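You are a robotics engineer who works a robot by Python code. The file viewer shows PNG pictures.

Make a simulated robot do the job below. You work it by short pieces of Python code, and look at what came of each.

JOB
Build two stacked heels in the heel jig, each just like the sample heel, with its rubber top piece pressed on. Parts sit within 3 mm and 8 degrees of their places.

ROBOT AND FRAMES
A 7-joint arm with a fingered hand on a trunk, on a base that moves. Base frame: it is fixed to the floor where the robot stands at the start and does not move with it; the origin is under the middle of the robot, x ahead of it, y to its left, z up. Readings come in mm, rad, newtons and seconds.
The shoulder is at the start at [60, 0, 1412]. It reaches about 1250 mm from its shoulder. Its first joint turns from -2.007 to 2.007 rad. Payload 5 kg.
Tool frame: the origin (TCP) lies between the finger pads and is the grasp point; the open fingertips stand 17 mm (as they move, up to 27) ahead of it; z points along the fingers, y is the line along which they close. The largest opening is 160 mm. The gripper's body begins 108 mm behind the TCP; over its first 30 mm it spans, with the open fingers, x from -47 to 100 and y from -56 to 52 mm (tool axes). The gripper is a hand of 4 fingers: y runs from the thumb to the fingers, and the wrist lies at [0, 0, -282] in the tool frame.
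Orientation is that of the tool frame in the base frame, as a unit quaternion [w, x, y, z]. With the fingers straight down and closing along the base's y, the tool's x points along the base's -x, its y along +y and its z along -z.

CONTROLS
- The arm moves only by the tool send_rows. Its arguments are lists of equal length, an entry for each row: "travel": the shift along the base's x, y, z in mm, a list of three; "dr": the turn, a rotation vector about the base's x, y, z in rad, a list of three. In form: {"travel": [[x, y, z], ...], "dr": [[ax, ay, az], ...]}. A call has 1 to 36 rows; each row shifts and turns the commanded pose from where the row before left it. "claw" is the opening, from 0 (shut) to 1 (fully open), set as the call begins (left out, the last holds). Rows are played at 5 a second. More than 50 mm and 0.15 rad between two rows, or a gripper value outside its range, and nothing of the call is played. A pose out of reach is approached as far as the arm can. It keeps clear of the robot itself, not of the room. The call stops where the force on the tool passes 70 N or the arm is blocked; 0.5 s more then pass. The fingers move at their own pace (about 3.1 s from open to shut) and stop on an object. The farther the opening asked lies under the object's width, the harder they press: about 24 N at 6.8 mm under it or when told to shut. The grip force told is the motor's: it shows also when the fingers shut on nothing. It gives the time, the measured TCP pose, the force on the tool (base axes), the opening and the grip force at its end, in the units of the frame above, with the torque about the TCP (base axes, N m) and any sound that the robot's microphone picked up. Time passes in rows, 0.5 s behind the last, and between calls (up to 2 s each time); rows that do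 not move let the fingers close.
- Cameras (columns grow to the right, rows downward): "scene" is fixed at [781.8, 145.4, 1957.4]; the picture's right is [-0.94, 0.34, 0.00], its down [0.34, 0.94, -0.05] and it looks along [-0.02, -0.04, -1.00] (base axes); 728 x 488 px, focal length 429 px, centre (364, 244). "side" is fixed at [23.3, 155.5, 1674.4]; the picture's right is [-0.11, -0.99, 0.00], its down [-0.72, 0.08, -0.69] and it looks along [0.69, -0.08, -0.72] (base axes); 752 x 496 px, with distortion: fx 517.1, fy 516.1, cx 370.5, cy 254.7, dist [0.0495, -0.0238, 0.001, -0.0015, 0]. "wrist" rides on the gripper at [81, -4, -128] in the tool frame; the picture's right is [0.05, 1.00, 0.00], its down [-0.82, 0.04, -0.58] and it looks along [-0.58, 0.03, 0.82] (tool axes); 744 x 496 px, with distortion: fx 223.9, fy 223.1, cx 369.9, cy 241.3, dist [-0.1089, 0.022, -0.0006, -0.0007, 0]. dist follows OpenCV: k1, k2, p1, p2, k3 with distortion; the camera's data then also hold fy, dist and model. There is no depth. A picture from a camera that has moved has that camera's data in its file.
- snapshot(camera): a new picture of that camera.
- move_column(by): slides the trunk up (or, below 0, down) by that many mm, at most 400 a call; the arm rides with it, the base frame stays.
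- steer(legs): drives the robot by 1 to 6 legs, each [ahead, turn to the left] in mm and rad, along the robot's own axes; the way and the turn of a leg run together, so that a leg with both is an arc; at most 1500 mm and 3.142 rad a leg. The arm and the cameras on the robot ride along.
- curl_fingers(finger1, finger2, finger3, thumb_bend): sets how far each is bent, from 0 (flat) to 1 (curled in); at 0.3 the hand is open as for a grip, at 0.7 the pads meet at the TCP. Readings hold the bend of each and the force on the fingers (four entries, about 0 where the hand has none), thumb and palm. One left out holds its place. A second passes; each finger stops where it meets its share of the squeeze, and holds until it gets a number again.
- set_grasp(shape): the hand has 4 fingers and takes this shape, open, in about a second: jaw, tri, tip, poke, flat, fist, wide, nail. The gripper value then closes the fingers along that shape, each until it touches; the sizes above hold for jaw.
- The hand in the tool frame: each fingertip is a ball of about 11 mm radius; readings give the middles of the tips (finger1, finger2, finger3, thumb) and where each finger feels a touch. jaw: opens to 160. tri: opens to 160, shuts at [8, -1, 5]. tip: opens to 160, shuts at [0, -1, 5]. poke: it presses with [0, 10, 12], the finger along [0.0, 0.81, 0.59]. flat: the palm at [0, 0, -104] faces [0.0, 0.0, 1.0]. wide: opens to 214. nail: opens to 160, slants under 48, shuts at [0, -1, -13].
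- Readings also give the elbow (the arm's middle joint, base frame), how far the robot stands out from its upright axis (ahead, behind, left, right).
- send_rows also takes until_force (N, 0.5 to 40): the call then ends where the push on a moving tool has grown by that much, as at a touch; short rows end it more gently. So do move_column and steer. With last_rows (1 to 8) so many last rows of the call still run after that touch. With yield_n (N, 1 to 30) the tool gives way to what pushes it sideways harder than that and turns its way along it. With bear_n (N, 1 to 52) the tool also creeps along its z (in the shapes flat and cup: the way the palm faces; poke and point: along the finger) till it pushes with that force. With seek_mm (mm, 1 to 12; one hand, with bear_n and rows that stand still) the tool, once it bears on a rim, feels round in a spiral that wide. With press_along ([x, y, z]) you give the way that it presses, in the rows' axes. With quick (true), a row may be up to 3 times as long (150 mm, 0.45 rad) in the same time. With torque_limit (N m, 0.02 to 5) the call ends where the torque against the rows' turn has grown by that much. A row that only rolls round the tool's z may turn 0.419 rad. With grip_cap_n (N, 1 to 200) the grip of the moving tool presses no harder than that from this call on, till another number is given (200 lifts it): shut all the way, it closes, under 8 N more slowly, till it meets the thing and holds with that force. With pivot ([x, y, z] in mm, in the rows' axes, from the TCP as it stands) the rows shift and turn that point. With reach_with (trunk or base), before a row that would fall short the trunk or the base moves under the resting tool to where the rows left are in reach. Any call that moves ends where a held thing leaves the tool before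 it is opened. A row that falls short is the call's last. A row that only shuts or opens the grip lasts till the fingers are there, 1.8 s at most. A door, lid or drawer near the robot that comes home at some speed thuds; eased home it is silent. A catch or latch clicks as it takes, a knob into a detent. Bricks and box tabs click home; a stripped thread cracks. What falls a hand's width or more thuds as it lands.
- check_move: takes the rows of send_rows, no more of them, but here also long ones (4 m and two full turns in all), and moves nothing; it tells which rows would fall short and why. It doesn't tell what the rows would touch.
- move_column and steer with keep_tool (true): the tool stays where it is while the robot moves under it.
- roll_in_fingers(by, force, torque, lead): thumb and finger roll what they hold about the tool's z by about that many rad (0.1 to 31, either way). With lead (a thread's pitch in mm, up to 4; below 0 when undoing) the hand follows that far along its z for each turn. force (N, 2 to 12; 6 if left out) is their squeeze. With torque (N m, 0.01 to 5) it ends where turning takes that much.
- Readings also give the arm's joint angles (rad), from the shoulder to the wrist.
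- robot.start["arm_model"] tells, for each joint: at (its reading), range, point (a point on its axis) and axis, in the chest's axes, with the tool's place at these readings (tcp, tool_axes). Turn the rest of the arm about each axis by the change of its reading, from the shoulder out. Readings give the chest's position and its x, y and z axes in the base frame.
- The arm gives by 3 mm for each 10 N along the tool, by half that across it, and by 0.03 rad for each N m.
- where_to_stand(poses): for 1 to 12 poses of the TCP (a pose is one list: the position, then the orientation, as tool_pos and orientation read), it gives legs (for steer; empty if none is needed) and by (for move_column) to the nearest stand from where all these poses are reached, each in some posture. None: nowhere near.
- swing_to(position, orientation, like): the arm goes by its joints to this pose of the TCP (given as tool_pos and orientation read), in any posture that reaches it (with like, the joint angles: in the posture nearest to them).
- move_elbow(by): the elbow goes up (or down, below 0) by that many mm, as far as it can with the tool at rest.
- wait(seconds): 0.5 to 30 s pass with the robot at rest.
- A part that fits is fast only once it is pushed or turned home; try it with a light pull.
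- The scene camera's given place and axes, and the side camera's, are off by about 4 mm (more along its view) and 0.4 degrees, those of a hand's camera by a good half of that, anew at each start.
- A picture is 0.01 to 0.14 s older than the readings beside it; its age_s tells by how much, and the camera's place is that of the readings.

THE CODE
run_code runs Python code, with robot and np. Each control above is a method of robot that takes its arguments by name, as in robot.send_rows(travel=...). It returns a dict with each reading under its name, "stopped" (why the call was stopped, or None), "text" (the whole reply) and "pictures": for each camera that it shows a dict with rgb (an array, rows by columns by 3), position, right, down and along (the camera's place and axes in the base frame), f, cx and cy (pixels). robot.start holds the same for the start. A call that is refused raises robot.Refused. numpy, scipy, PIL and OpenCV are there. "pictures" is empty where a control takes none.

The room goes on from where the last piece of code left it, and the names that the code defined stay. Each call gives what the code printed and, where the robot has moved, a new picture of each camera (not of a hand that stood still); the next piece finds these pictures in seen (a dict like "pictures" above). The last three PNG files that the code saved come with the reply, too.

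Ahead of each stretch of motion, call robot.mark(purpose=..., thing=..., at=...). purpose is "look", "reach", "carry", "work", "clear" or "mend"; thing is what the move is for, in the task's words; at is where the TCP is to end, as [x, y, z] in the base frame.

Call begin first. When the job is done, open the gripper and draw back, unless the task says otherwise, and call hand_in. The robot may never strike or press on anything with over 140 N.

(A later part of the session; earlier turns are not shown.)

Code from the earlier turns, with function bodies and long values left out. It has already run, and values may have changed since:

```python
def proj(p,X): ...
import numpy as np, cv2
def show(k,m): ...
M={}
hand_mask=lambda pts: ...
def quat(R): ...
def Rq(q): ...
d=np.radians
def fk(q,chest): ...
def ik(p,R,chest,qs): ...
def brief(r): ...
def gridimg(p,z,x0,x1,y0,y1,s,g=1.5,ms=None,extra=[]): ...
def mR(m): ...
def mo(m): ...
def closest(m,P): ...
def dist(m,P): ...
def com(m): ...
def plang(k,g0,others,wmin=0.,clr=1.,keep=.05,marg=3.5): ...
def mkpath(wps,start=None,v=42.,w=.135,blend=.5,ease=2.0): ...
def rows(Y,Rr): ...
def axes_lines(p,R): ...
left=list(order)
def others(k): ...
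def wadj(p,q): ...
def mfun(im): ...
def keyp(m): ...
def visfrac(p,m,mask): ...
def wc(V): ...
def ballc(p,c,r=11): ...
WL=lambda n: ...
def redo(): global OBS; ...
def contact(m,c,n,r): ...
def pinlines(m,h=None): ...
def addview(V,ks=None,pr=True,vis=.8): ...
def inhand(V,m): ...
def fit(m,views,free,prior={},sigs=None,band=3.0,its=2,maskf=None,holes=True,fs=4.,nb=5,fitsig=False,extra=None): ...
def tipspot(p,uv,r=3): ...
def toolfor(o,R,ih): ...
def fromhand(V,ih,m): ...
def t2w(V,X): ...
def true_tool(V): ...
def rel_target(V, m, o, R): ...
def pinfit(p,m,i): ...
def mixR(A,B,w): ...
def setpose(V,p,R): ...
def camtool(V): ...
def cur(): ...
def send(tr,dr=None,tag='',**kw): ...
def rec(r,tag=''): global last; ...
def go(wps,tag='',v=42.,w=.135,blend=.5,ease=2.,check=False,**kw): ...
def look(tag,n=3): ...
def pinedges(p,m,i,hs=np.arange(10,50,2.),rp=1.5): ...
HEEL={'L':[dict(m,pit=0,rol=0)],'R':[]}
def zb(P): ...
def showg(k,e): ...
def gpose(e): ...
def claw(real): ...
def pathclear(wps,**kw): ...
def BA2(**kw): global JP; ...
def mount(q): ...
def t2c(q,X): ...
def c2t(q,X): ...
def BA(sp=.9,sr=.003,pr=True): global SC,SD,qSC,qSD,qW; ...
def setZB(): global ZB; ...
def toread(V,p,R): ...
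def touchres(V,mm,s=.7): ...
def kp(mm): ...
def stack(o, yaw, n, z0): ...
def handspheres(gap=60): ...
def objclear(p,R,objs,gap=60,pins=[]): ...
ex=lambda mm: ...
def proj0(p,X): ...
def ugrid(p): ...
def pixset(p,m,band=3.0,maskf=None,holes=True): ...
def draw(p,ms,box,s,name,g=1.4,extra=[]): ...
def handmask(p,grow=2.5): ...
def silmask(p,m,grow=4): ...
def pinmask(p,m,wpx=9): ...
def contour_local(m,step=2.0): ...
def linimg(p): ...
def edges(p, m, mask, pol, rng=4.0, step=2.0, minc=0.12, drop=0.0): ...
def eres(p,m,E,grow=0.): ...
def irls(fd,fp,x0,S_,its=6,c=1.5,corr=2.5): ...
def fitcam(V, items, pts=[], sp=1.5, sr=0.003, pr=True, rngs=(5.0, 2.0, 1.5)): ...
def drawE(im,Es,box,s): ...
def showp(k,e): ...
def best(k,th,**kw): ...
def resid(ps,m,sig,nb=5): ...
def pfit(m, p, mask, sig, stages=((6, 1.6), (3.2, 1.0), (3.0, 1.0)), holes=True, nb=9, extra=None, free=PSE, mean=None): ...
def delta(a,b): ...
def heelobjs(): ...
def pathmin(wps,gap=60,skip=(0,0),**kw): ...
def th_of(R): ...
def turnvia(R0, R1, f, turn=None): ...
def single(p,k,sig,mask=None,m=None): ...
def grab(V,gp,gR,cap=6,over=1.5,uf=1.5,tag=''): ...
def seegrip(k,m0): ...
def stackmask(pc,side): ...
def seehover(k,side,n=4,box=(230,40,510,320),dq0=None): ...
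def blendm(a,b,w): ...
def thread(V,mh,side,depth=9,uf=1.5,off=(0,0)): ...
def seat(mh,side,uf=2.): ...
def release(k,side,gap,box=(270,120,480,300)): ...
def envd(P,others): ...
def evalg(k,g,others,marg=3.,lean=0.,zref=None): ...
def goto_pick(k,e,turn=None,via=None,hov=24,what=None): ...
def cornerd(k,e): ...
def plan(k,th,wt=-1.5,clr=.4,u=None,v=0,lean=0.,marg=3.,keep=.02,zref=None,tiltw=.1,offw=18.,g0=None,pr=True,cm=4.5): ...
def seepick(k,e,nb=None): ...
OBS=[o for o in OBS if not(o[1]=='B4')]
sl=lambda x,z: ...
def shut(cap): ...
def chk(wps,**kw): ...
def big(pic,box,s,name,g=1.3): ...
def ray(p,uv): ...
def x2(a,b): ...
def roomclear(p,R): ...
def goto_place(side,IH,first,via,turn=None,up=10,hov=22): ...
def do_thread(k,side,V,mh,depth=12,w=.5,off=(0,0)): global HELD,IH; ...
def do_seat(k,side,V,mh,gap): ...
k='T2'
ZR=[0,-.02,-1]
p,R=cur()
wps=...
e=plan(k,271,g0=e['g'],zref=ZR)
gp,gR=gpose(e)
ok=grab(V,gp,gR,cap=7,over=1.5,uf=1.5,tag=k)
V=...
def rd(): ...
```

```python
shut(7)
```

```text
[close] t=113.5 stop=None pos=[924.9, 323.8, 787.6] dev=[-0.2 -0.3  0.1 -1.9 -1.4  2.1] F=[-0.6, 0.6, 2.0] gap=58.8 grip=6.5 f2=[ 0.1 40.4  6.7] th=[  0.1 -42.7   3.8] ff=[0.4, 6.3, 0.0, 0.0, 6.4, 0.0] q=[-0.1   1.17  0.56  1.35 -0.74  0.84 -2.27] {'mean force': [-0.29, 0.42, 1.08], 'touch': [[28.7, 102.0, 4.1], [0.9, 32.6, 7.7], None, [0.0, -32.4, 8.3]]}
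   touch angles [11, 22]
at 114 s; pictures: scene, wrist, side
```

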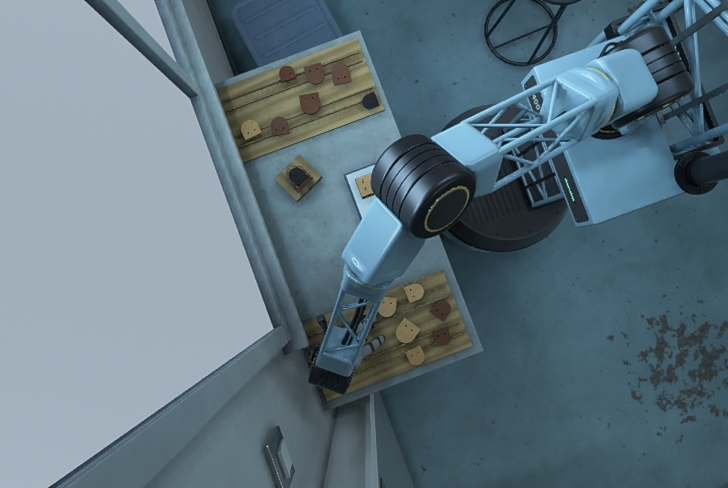

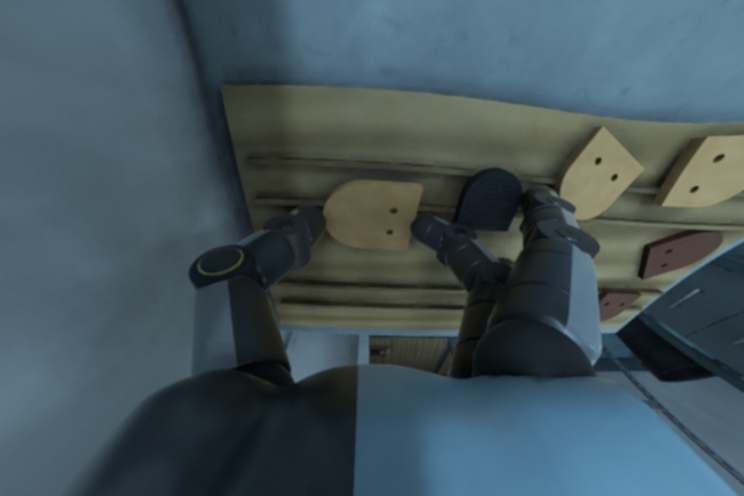

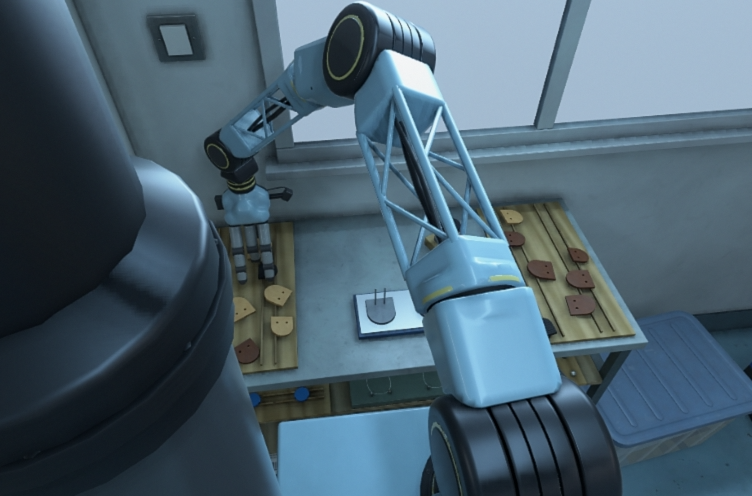

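```python
r=robot.wait(seconds=1.0); print({a:r.get(a) for a in('t','tool_pos','force','mean force','finger_gap','grip_force','finger forces','touch','fingertips')})
last=r
V,HELD,IH=seegrip(k,M[k]); print(IH[1])
```

```text
{'t': 114.6, 'tool_pos': [924.9, 323.8, 787.6], 'force': [0.2, 0.4, 0.9], 'mean force': [-0.19, 0.09, 0.79], 'finger_gap': 59.1, 'grip_force': 6.9, 'finger forces': [0.1, 6.6, 0.0, 0.0, 6.5, 0.0], 'touch': [None, [0.3, 32.1, 7.4], None, [-0.4, -32.9, 8.3]], 'fingertips': [[29.5, 95.2, 4.1], [0.1, 40.4, 6.7], [-30.3, 98.6, 3.0], [0.1, -42.7, 3.8]]}
T2 d=[ 0.1  0.  -0.4] [-0.1 -0.1 -0.4] rms=2.0 sd=[0.06 0.15 0.3  0.17 0.36 0.28]
   in hand [ 2.07 16.01  7.83] touch in part [array([-16.1,   1.5,   0.9]), array([48.9,  3.1, -0.3])]
[[ 0.01 -0.98 -0.19]
 [-1.   -0.01  0.01]
 [-0.01  0.19 -0.98]]
at 115 s; pictures: scene, wrist, side, a.png
```

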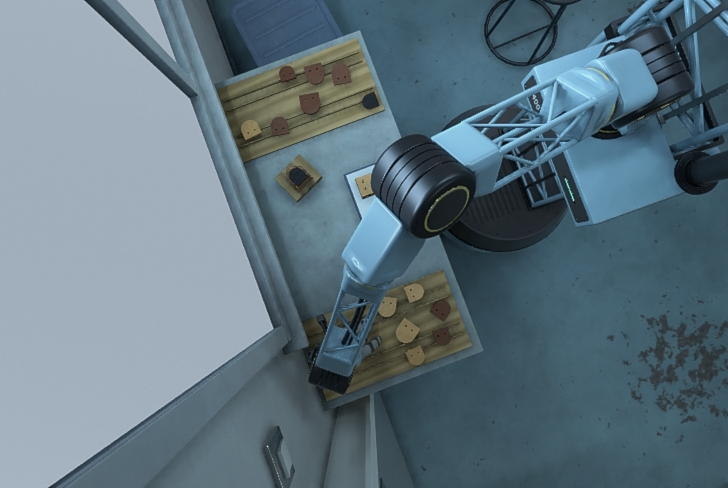

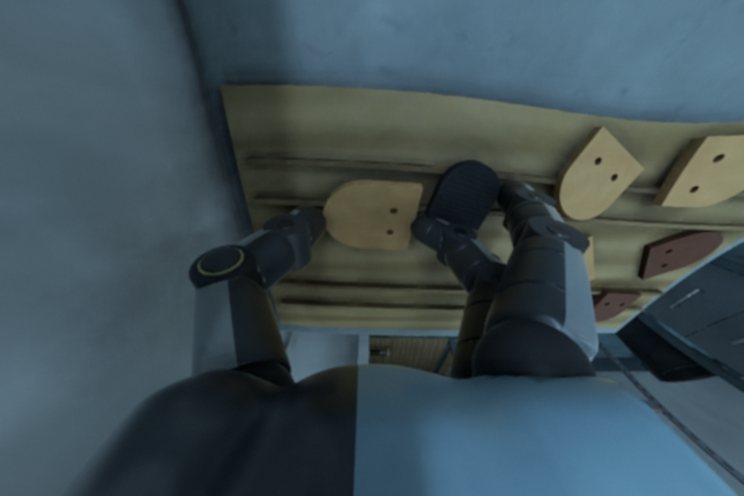

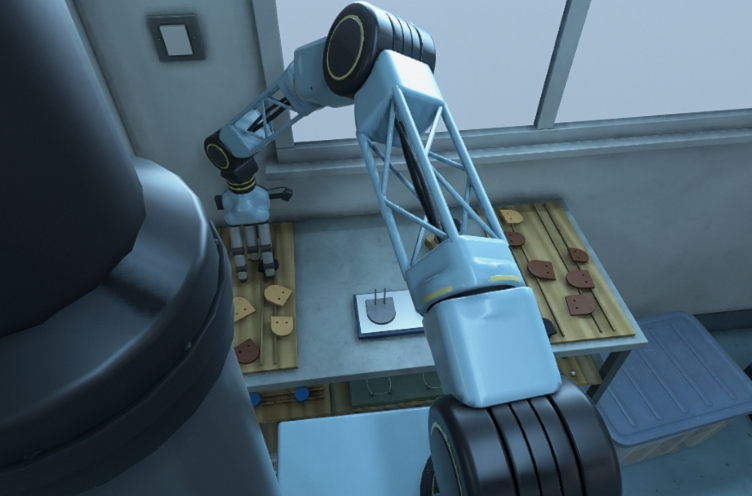

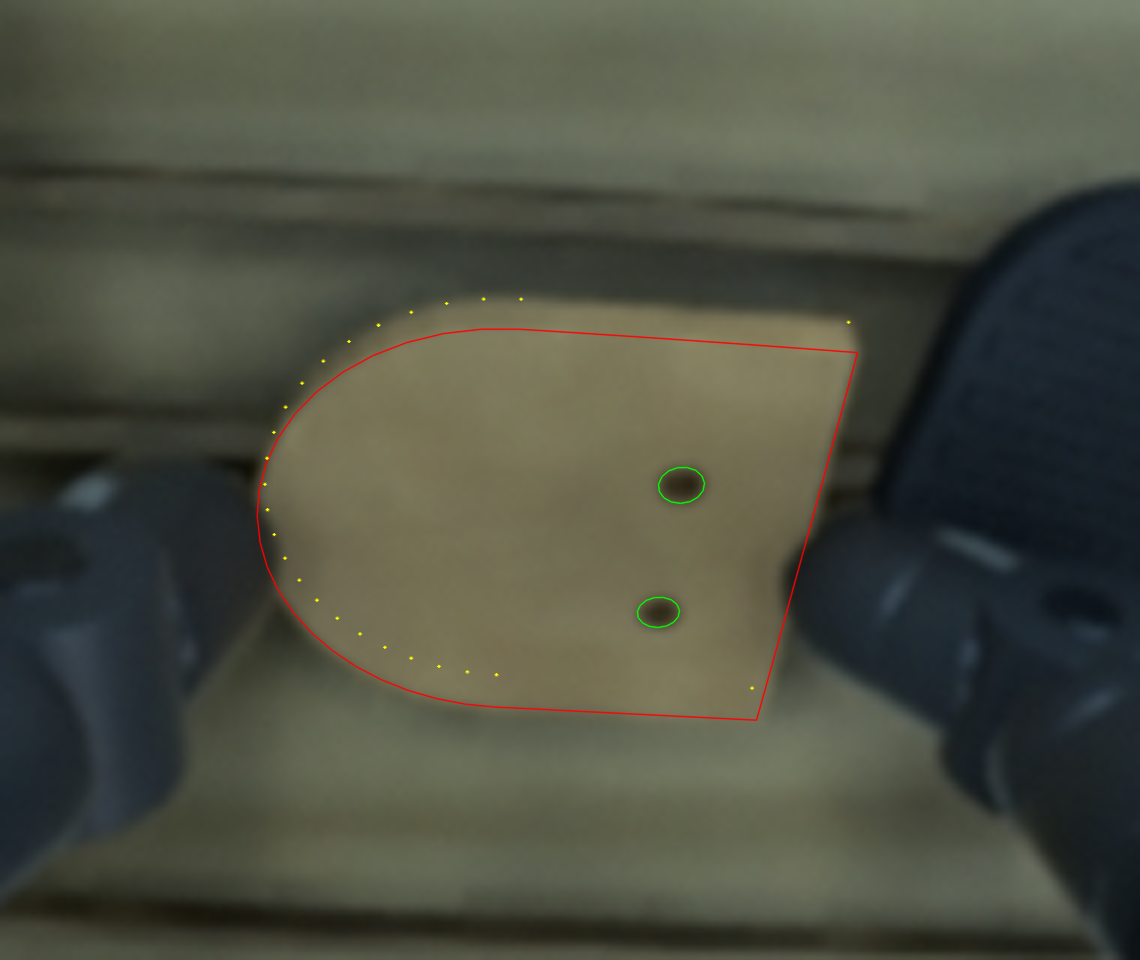

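```python
robot.mark(purpose='carry',thing='first lift (tan) to the left heel',at=[701,53,797])
p,R=cur(); r=go([(p+[-1,0,10],R),(p+[-6,0,22],R)],'lift T2',v=12,ease=.5,blend=.3)
m0=fromhand(dict(V,tp=cur()[0],tR=cur()[1]),IH,HELD) if False else None
dq=V['dq'].copy(); V=look('T2_up',3); V['dq']=dq; m0=fromhand(V,IH,HELD); pc=wc(V)
m=pfit(m0,pc,handmask(V),[1,1,.7,.03,.04,.04]); print(delta(m,m0)); draw(pc,[m,M['RubL']],(280,110,560,290),5,'a.png',1.3);
```

```text
[lift T2] t=115.7 stop=None pos=[919.0, 324.8, 811.5] dev=[-0.2  0.7  2.  -1.2 -0.3  1.3] F=[-0.1, -0.7, 0.1] gap=59.1 grip=7.1 f2=[ 0.1 40.4  6.7] th=[  0.1 -42.7   3.8] ff=[0.0, 6.2, 0.0, 0.1, 5.9, 0.0] q=[-0.1   1.13  0.56  1.38 -0.72  0.86 -2.26] {'touch': [None, [-0.1, 32.3, 7.9], None, [0.6, -32.5, 8.2]]}
d=[-0.  -0.2  0.3] [0.2 0.4 0.3] rms=2.0 sd=[0.07 0.16 0.33 0.16 0.39 0.28]
at 116 s; pictures: scene, wrist, side, a.png
```

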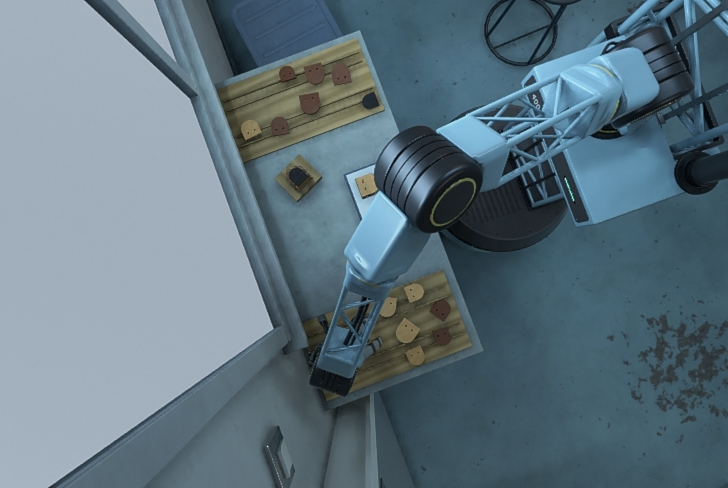

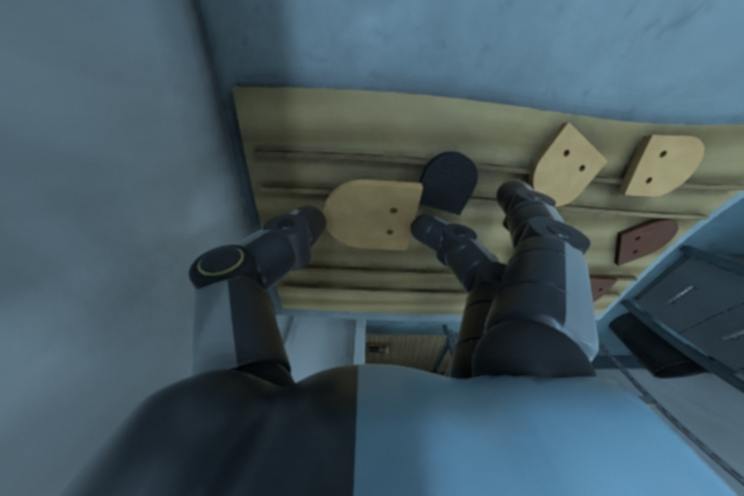

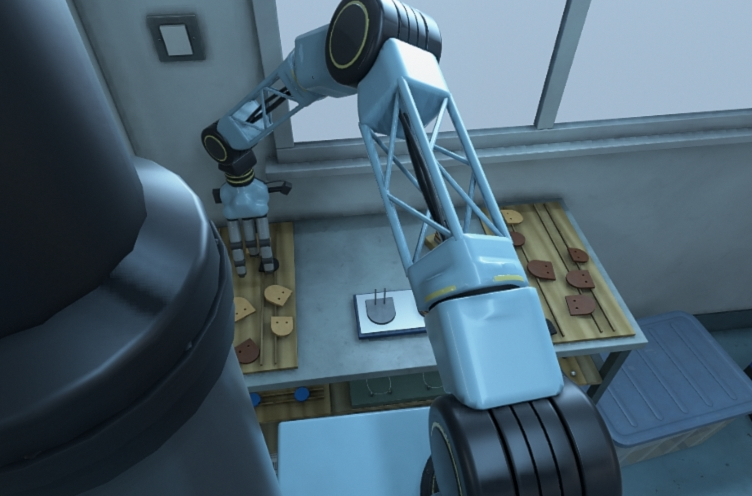

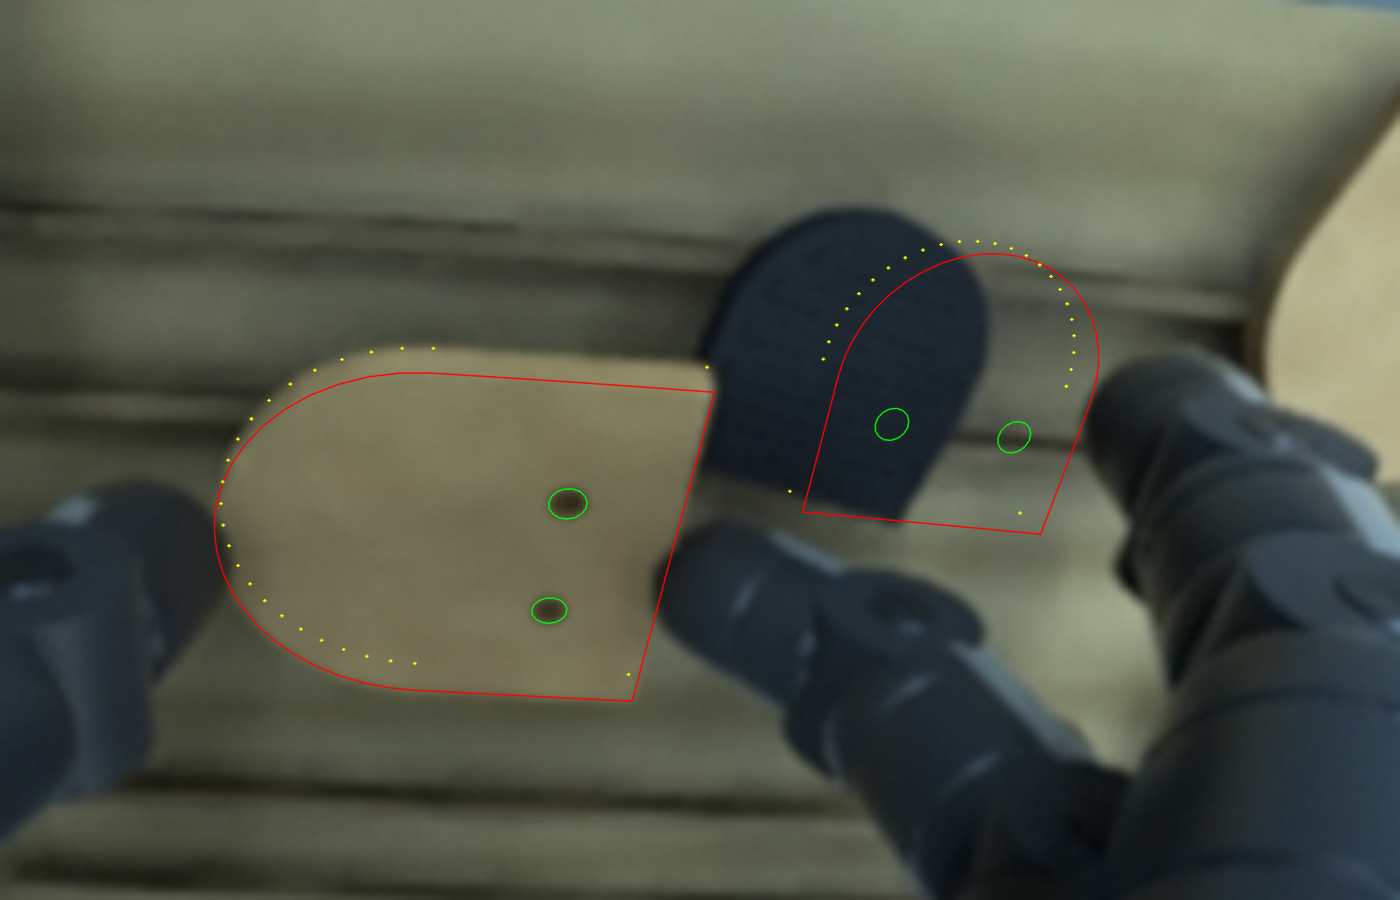

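```python
print(type(OBS), len(OBS), OBS[0] if isinstance(OBS,list) else list(OBS)[:3]) if False else None
def dropobs(k):
    global OBS
    n=len(OBS); OBS[:]=[o for o in OBS if k not in [a for a in (o.values() if isinstance(o,dict) else o) if isinstance(a,str)]]; print('dropped',n-len(OBS))
mr=dict(M['RubL'],x=M['RubL']['x']+22,y=M['RubL']['y']-4,yaw=M['RubL']['yaw']-d(8))
mr=pfit(mr,pc,handmask(V)|silmask(pc,m,3),[8,8,.5,.3,.02,.02],stages=((10,2.5),(6,1.6),(3.2,1.),(3.,1.)),holes=False); show('RubL',mr)
draw(pc,[m,mr],(280,110,560,290),5,'b.png',1.3)
HELD=m; IH=inhand(V,m)
wps,hp=goto_place('L',IH,[(-30,0,28)],[([820,290,868],.15),([765,210,880],.5),([715,110,884],.88)],turn=-180)
c=pathmin(wps,gap=64,blend=.7); chk(wps,blend=.7)
```

```text
RubL x=862.4 y=299.7 z=783.7 W=40.5 L=42.7 a=15.8 t=8.0 yaw=-104.1 pit=1.0 rol=-1.0 e=1.00 rms=1.4 [0.4 0.5]
hover [700.7  53.4 861. ] 91.4 [ 0.01 -0.19 -0.98]
rows 27 sample 137.0 heels [210. 209. 210. 218.  47.  37.  26.  21.] 47.0 room 4.0
27 every row is in reach
fingertips at the last pose, as now bent (base frame): [[794.0, 85.0, 851.0], [741.0, 54.0, 855.0], [798.0, 26.0, 863.0], [659.0, 52.0, 856.0]]
at 116 s; pictures: scene, wrist, side, b.png
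```

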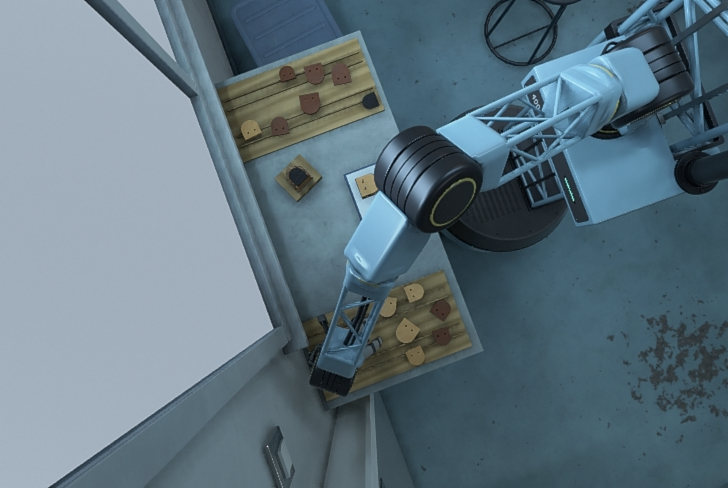

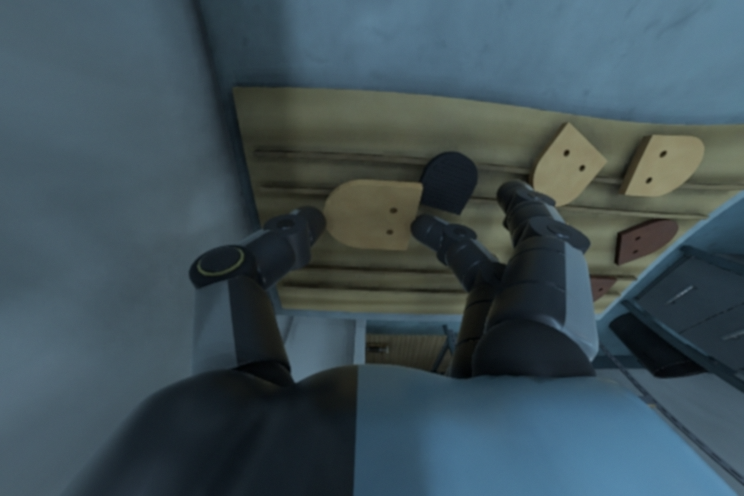

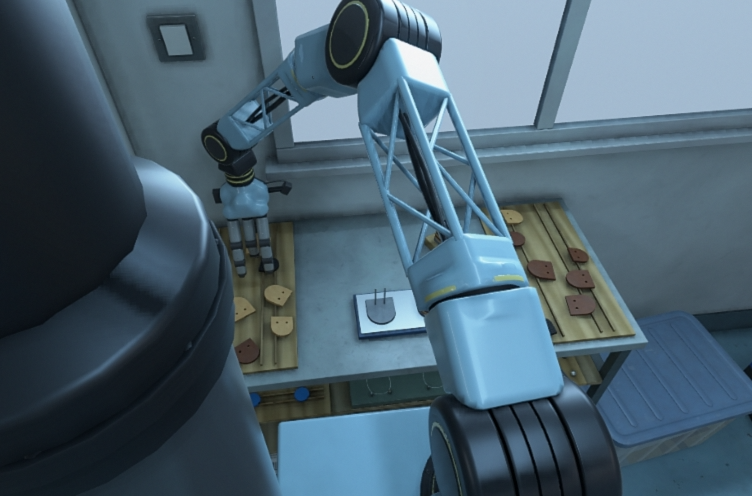

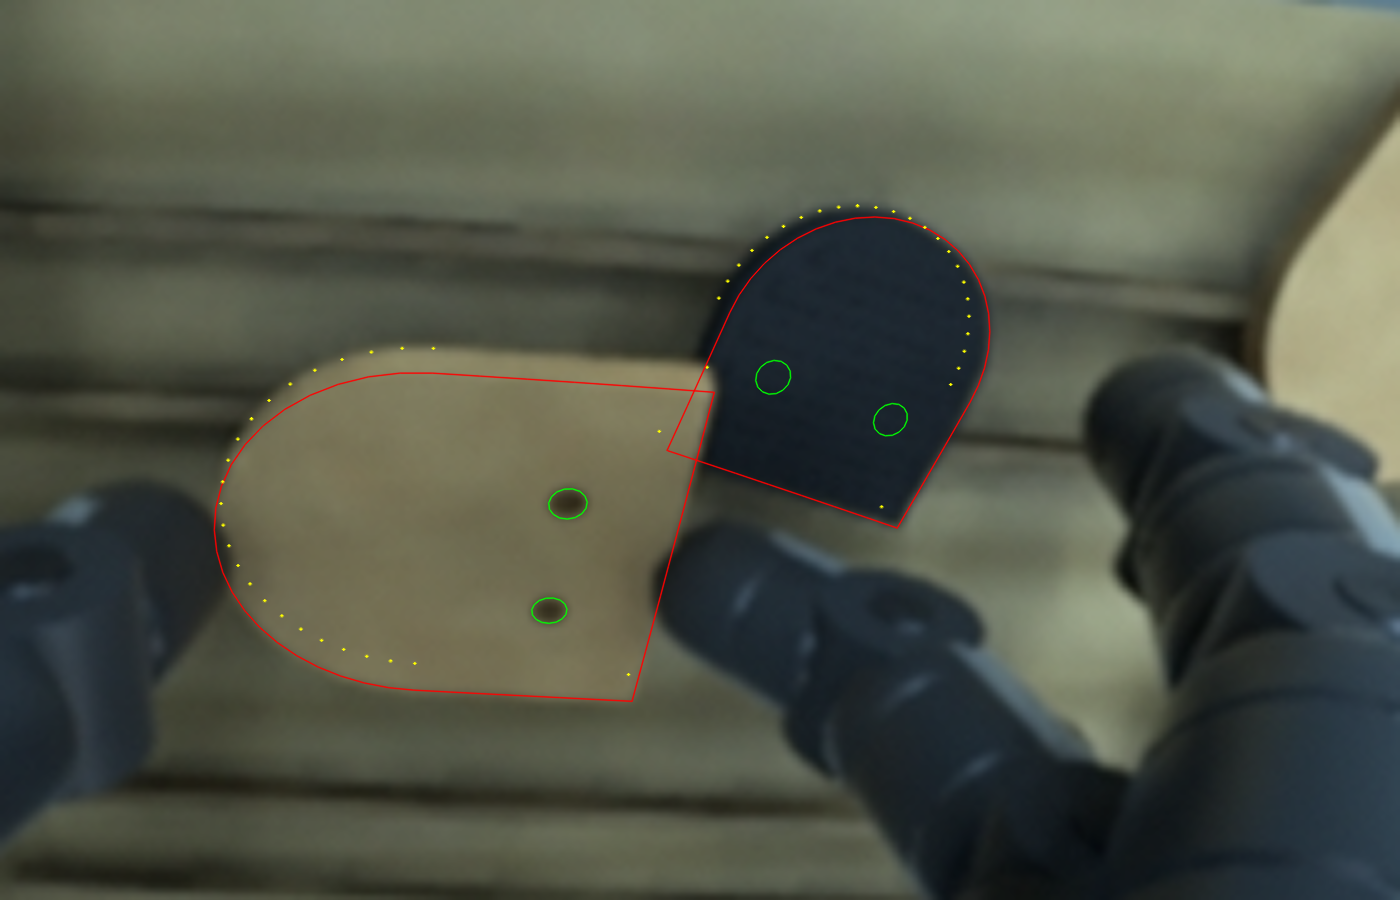

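```python
M['RubL']=mr; dropobs('RubL'); OBS.append((V['tag'],'RubL',proj(pc,keyp(mr)),.8))
print(c[:5,2].round(1))
wps,hp=goto_place('L',IH,[(-34,2,24)],[([820,290,868],.15),([765,210,880],.5),([715,110,884],.88)],turn=-180)
r=go(wps,'carry T2',blend=.7); left.remove(k)
V,mh=seehover(k,'L')
```

```text
dropped 6
[ 4.2 11.6 31.2 41.3 45.9]
hover [700.7  53.4 861. ] 91.4 [ 0.01 -0.19 -0.98]
[carry T2] t=121.6 stop=None pos=[700.3, 52.8, 862.0] dev=[-0.4 -0.6  1.  -4.1  2.6  4.5] F=[-0.2, -0.8, -0.6] gap=58.8 grip=7.3 f2=[ 0.1 40.4  6.7] th=[  0.1 -42.7   3.8] ff=[0.1, 5.9, 0.0, 0.1, 5.5, 0.1] q=[-0.52  0.68 -0.36  2.21  0.1   0.33  0.1 ] {'touch': [None, [0.4, 31.6, 7.4], None, [0.7, -32.4, 8.8]]}
dq [ 0.01 -0.73  0.57 -0.24 -0.28  3.18  0.05] +- [0.56 0.55 0.65 2.05 2.6  0.79] rms 0.41 [166]
held d=[ 0.1 -0.1 -0.4] [-0.2  0.1  0.5] rms=7.8 sd=[0.03 0.11 0.14 0.12 0.16 0.14]
held x=717.1 y=53.8 z=854.2 W=57.9 L=64.1 a=15.8 t=5.9 yaw=-178.9 pit=0.0 rol=0.6 e=1.00 rms=7.8 [0.4 0.5]
at 122 s; pictures: scene, wrist, side, a.png
```

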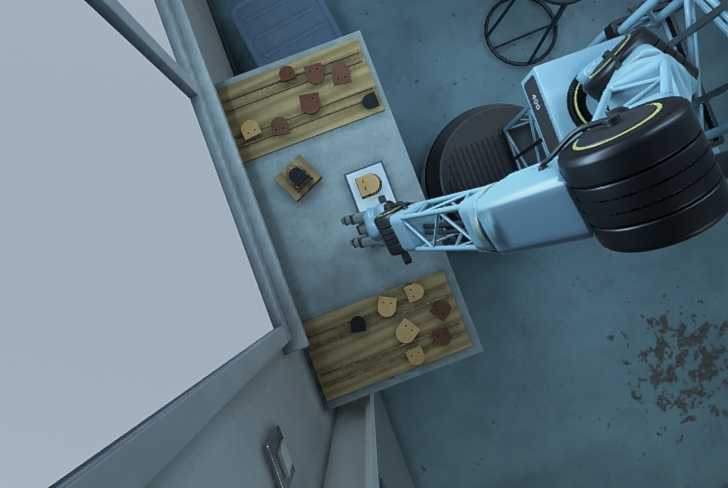

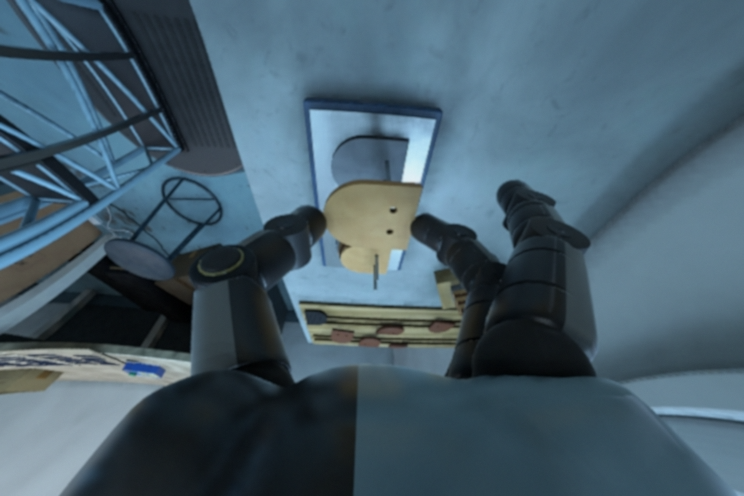

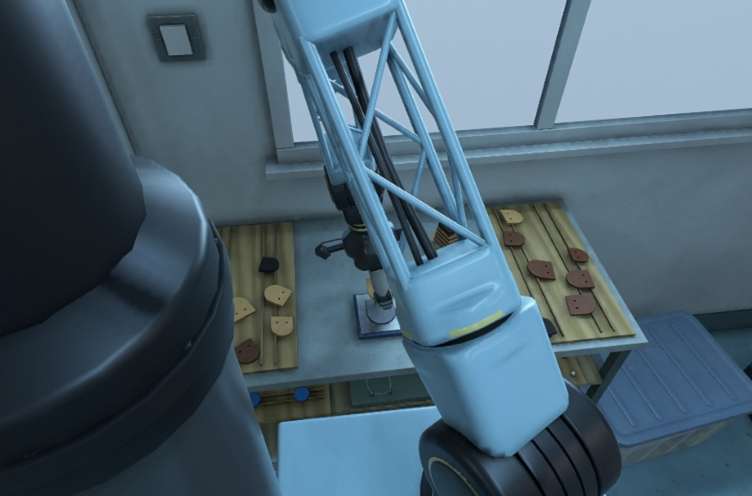

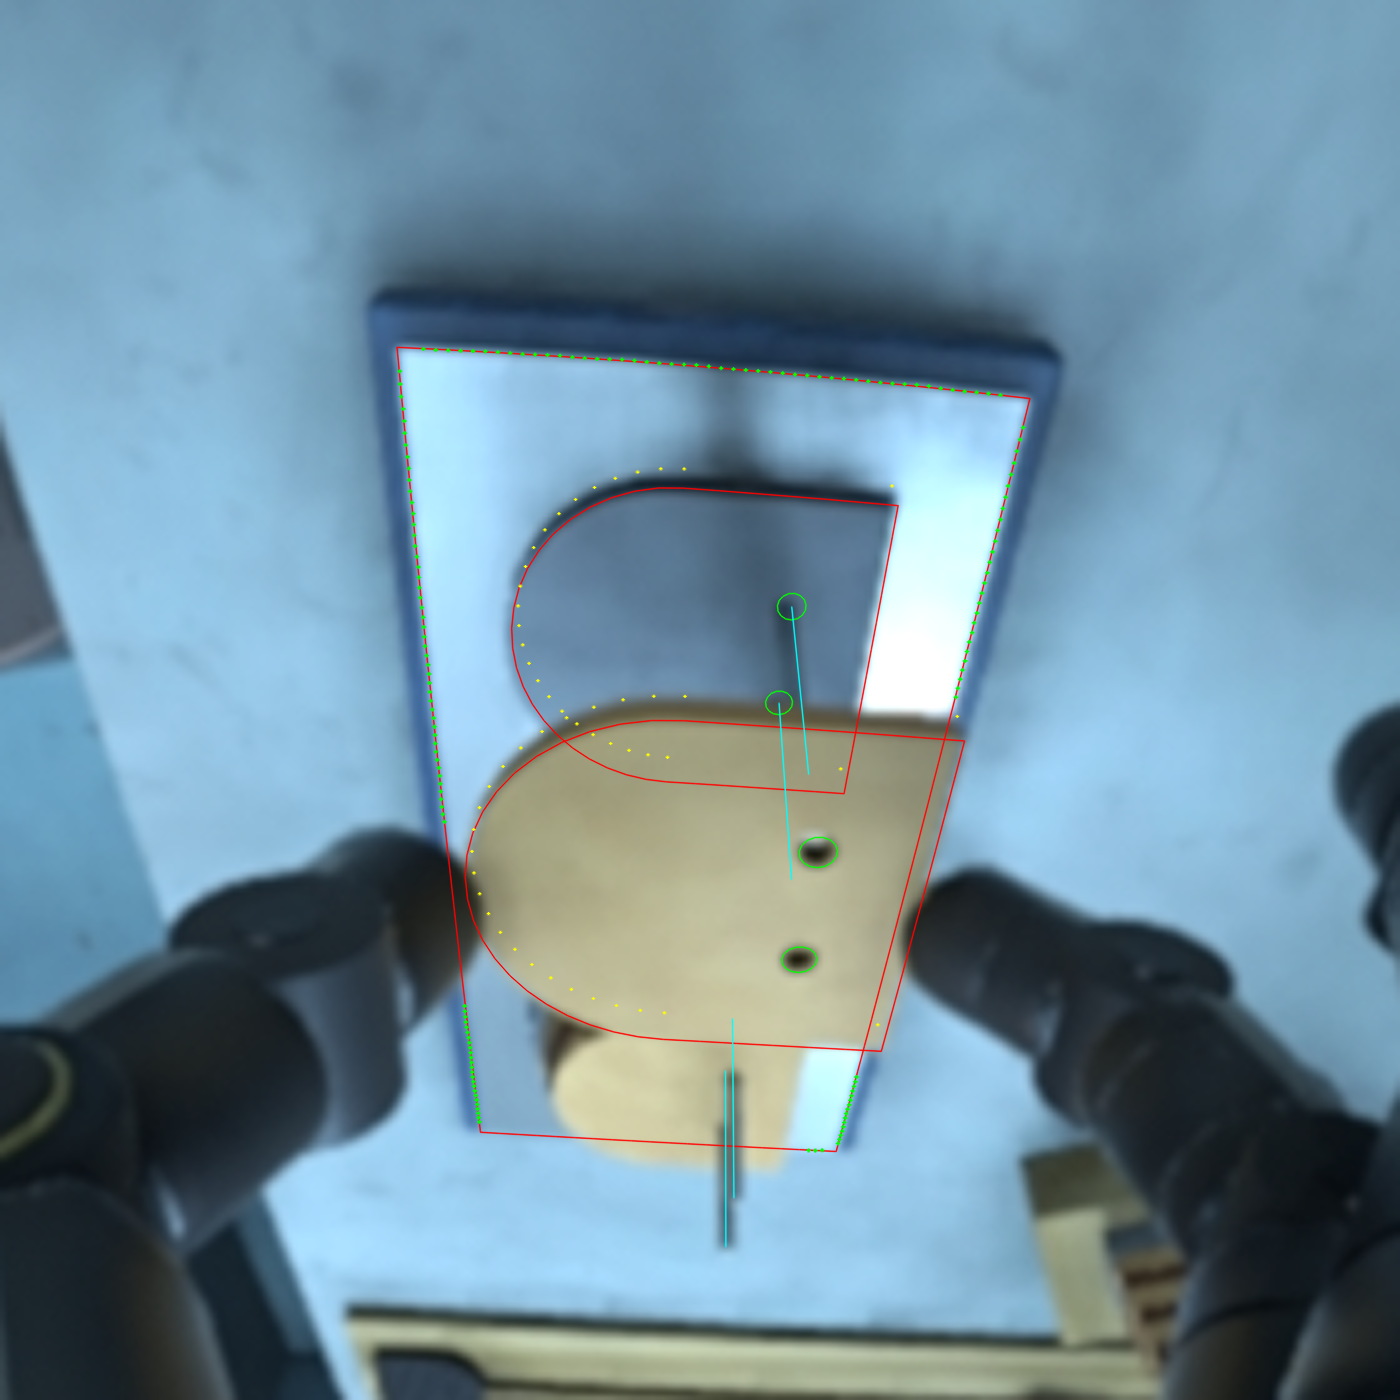

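```python
HEEL['L'][0]['x']=716.6
V,mh,r=do_thread(k,'L',V,mh)
```

```text
use x=717.1 y=53.9 z=854.4 W=57.9 L=64.1 a=15.8 t=5.9 yaw=-178.8 pit=0.0 rol=0.4 e=1.00 rms=2.0 [0.4 0.5]
   corr [-0.5  0.7 -9.3] [ 0.4  0.  -0.2]
[thread] t=123.7 stop=None pos=[699.3, 55.2, 837.4] dev=[-0.9  1.1 -0.6 -1.  -3.1 -1.1] F=[-0.5, 0.6, 0.3] gap=58.8 grip=6.9 f2=[ 0.1 40.4  6.7] th=[  0.1 -42.7   3.8] ff=[0.1, 5.8, 0.1, 0.0, 5.5, 0.0] q=[-0.5   0.72 -0.33  2.2   0.12  0.28  0.1 ] {'touch': [None, [0.2, 31.2, 8.5], None, [-0.2, -31.9, 7.8]]}
   bottom is 12.2 below the pin tips
dq [ 0.25 -0.7   0.63  0.42 -0.85  0.49  0.14] +- [0.5  0.54 0.54 2.05 2.57 0.68] rms 0.46 [181]
held d=[-0.1 -0.2 -0.2] [0.  0.2 0.6] rms=8.6 sd=[0.04 0.1  0.13 0.1  0.16 0.14]
held x=716.1 y=55.2 z=830.0 W=57.9 L=64.1 a=15.8 t=5.9 yaw=-179.2 pit=0.3 rol=0.6 e=1.00 rms=8.6 [0.4 0.5]
at 124 s; pictures: scene, wrist, side, a.png
```

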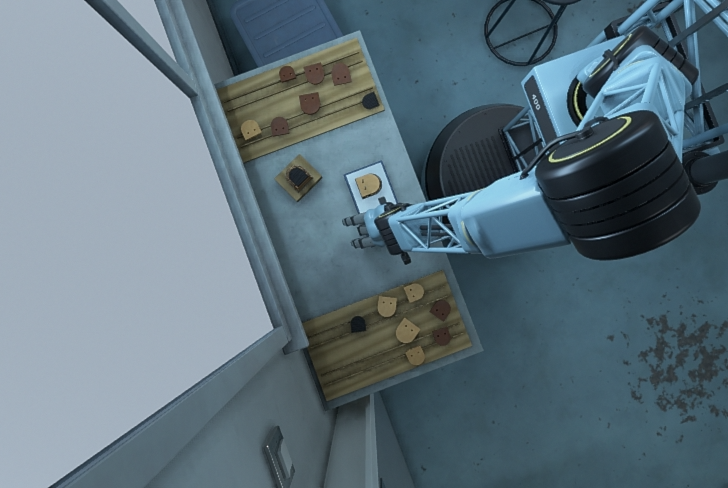

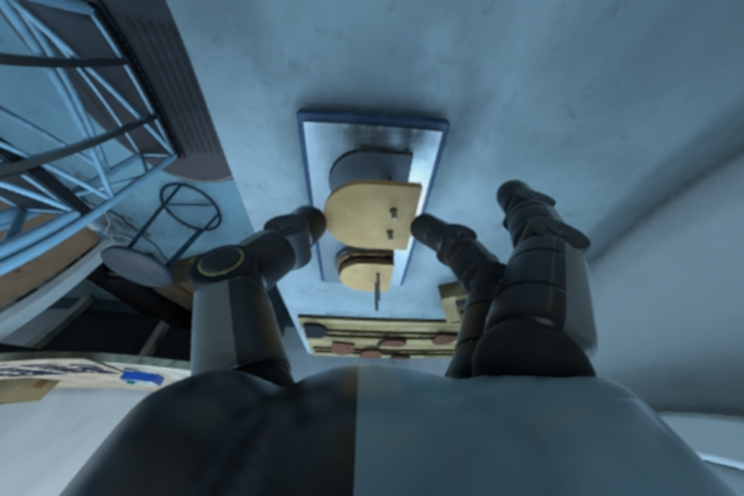

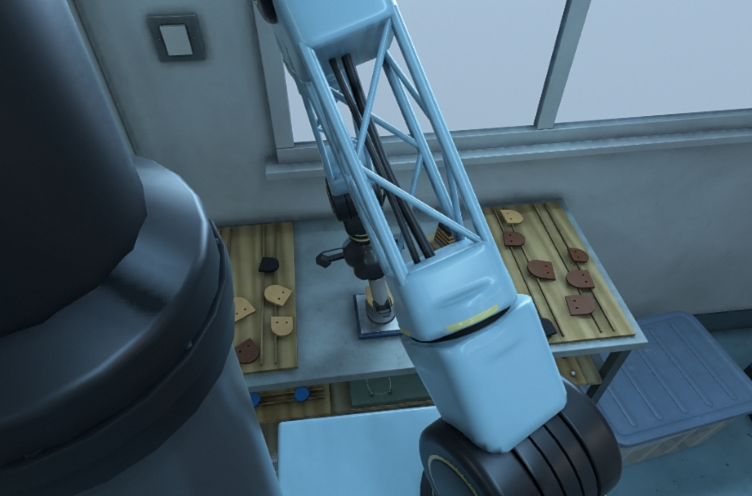

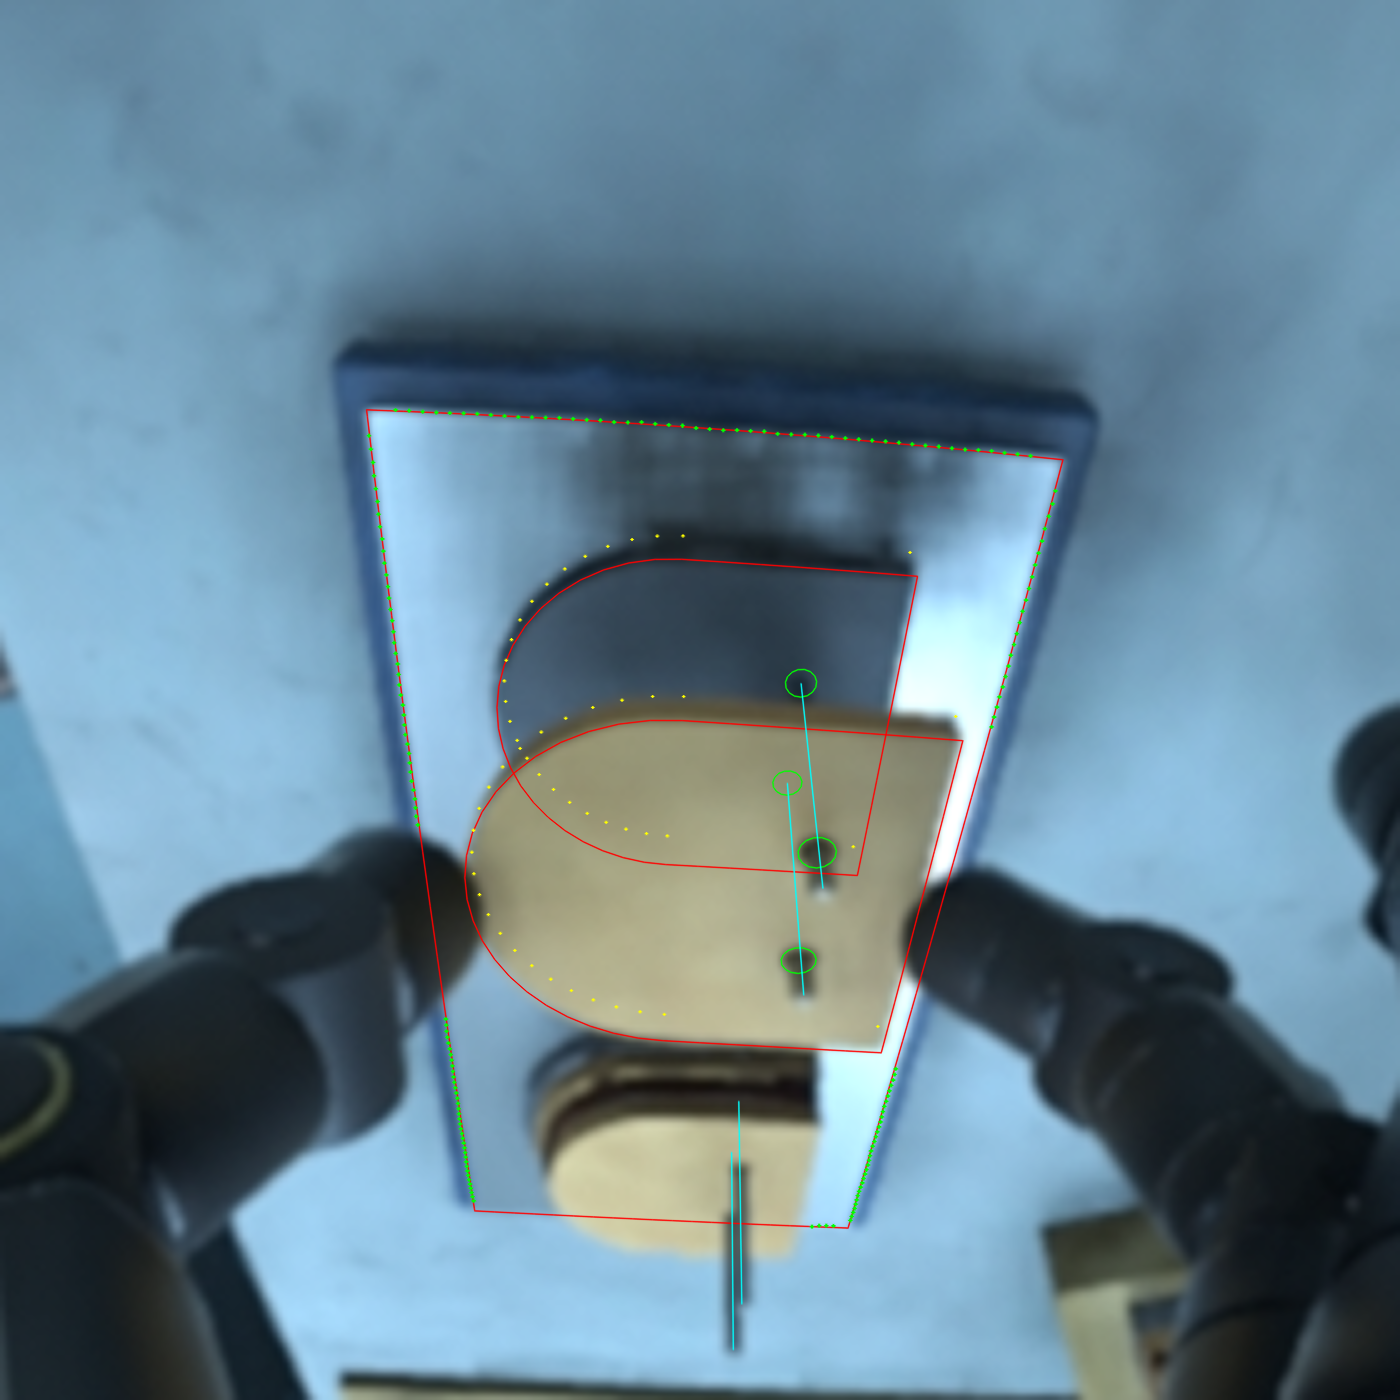

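```python
out=do_seat(k,'L',V,mh,76); show('L0',HEEL['L'][0]); show('R0',HEEL['R'][0])
```

```text
[seat] t=126.2 stop=stopped in row 10: the force on the tool changed by as much  pos=[699.7, 55.1, 798.9] dev=[-0.1  0.3  0.   0.4 -0.8 -2.9] F=[-0.1, -0.3, 1.7] gap=58.4 grip=7.0 f2=[ 0.1 40.4  6.7] th=[  0.1 -42.7   3.8] ff=[0.0, 6.2, 0.0, 0.0, 6.3, 0.0] q=[-0.47  0.8  -0.29  2.18  0.14  0.22  0.1 ] {'touch': [None, [-0.3, 32.5, 8.3], None, [0.4, -31.4, 8.0]]}
   2.3 over the seat
[open] t=127.7 stop=None pos=[699.6, 55.3, 798.6] dev=[-0.2  0.4 -0.3  1.7 -2.  -1.9] F=[0.2, -0.9, 0.5] gap=71.7 grip=0.1 f2=[-0.1 45.2  5.5] th=[ -0.9 -49.4   3.7] ff=[0.0, 0.0, 0.1, 0.0, 0.0, 0.0] q=[-0.47  0.8  -0.29  2.18  0.14  0.22  0.1 ] {'mean force': [0.0, -0.33, 0.55]}
dq [ 0.89 -0.6  -0.35  0.85 -0.66  2.17  0.1 ] +- [0.4  0.47 0.38 1.97 2.43 0.65] rms 0.62 [199]
placed d=[0.5 0.7 0.8] [ 0.3 -0.1 -0.3] rms=6.7 sd=[0.05 0.13 0.17 0.13 0.19 0.14]
L0 x=716.6 y=54.6 z=783.2 W=60.1 L=66.7 a=15.8 t=9.0 yaw=-179.0 pit=0.0 rol=0.0 e=1.00 rms=3.3 [1.]
R0 x=717.5 y=-54.8 z=783.2 W=60.1 L=66.7 a=15.8 t=9.0 yaw=-179.1 pit=0.0 rol=0.0 e=1.00 rms=1.8 [1.]
at 128 s; pictures: scene, wrist, side, a.png
```

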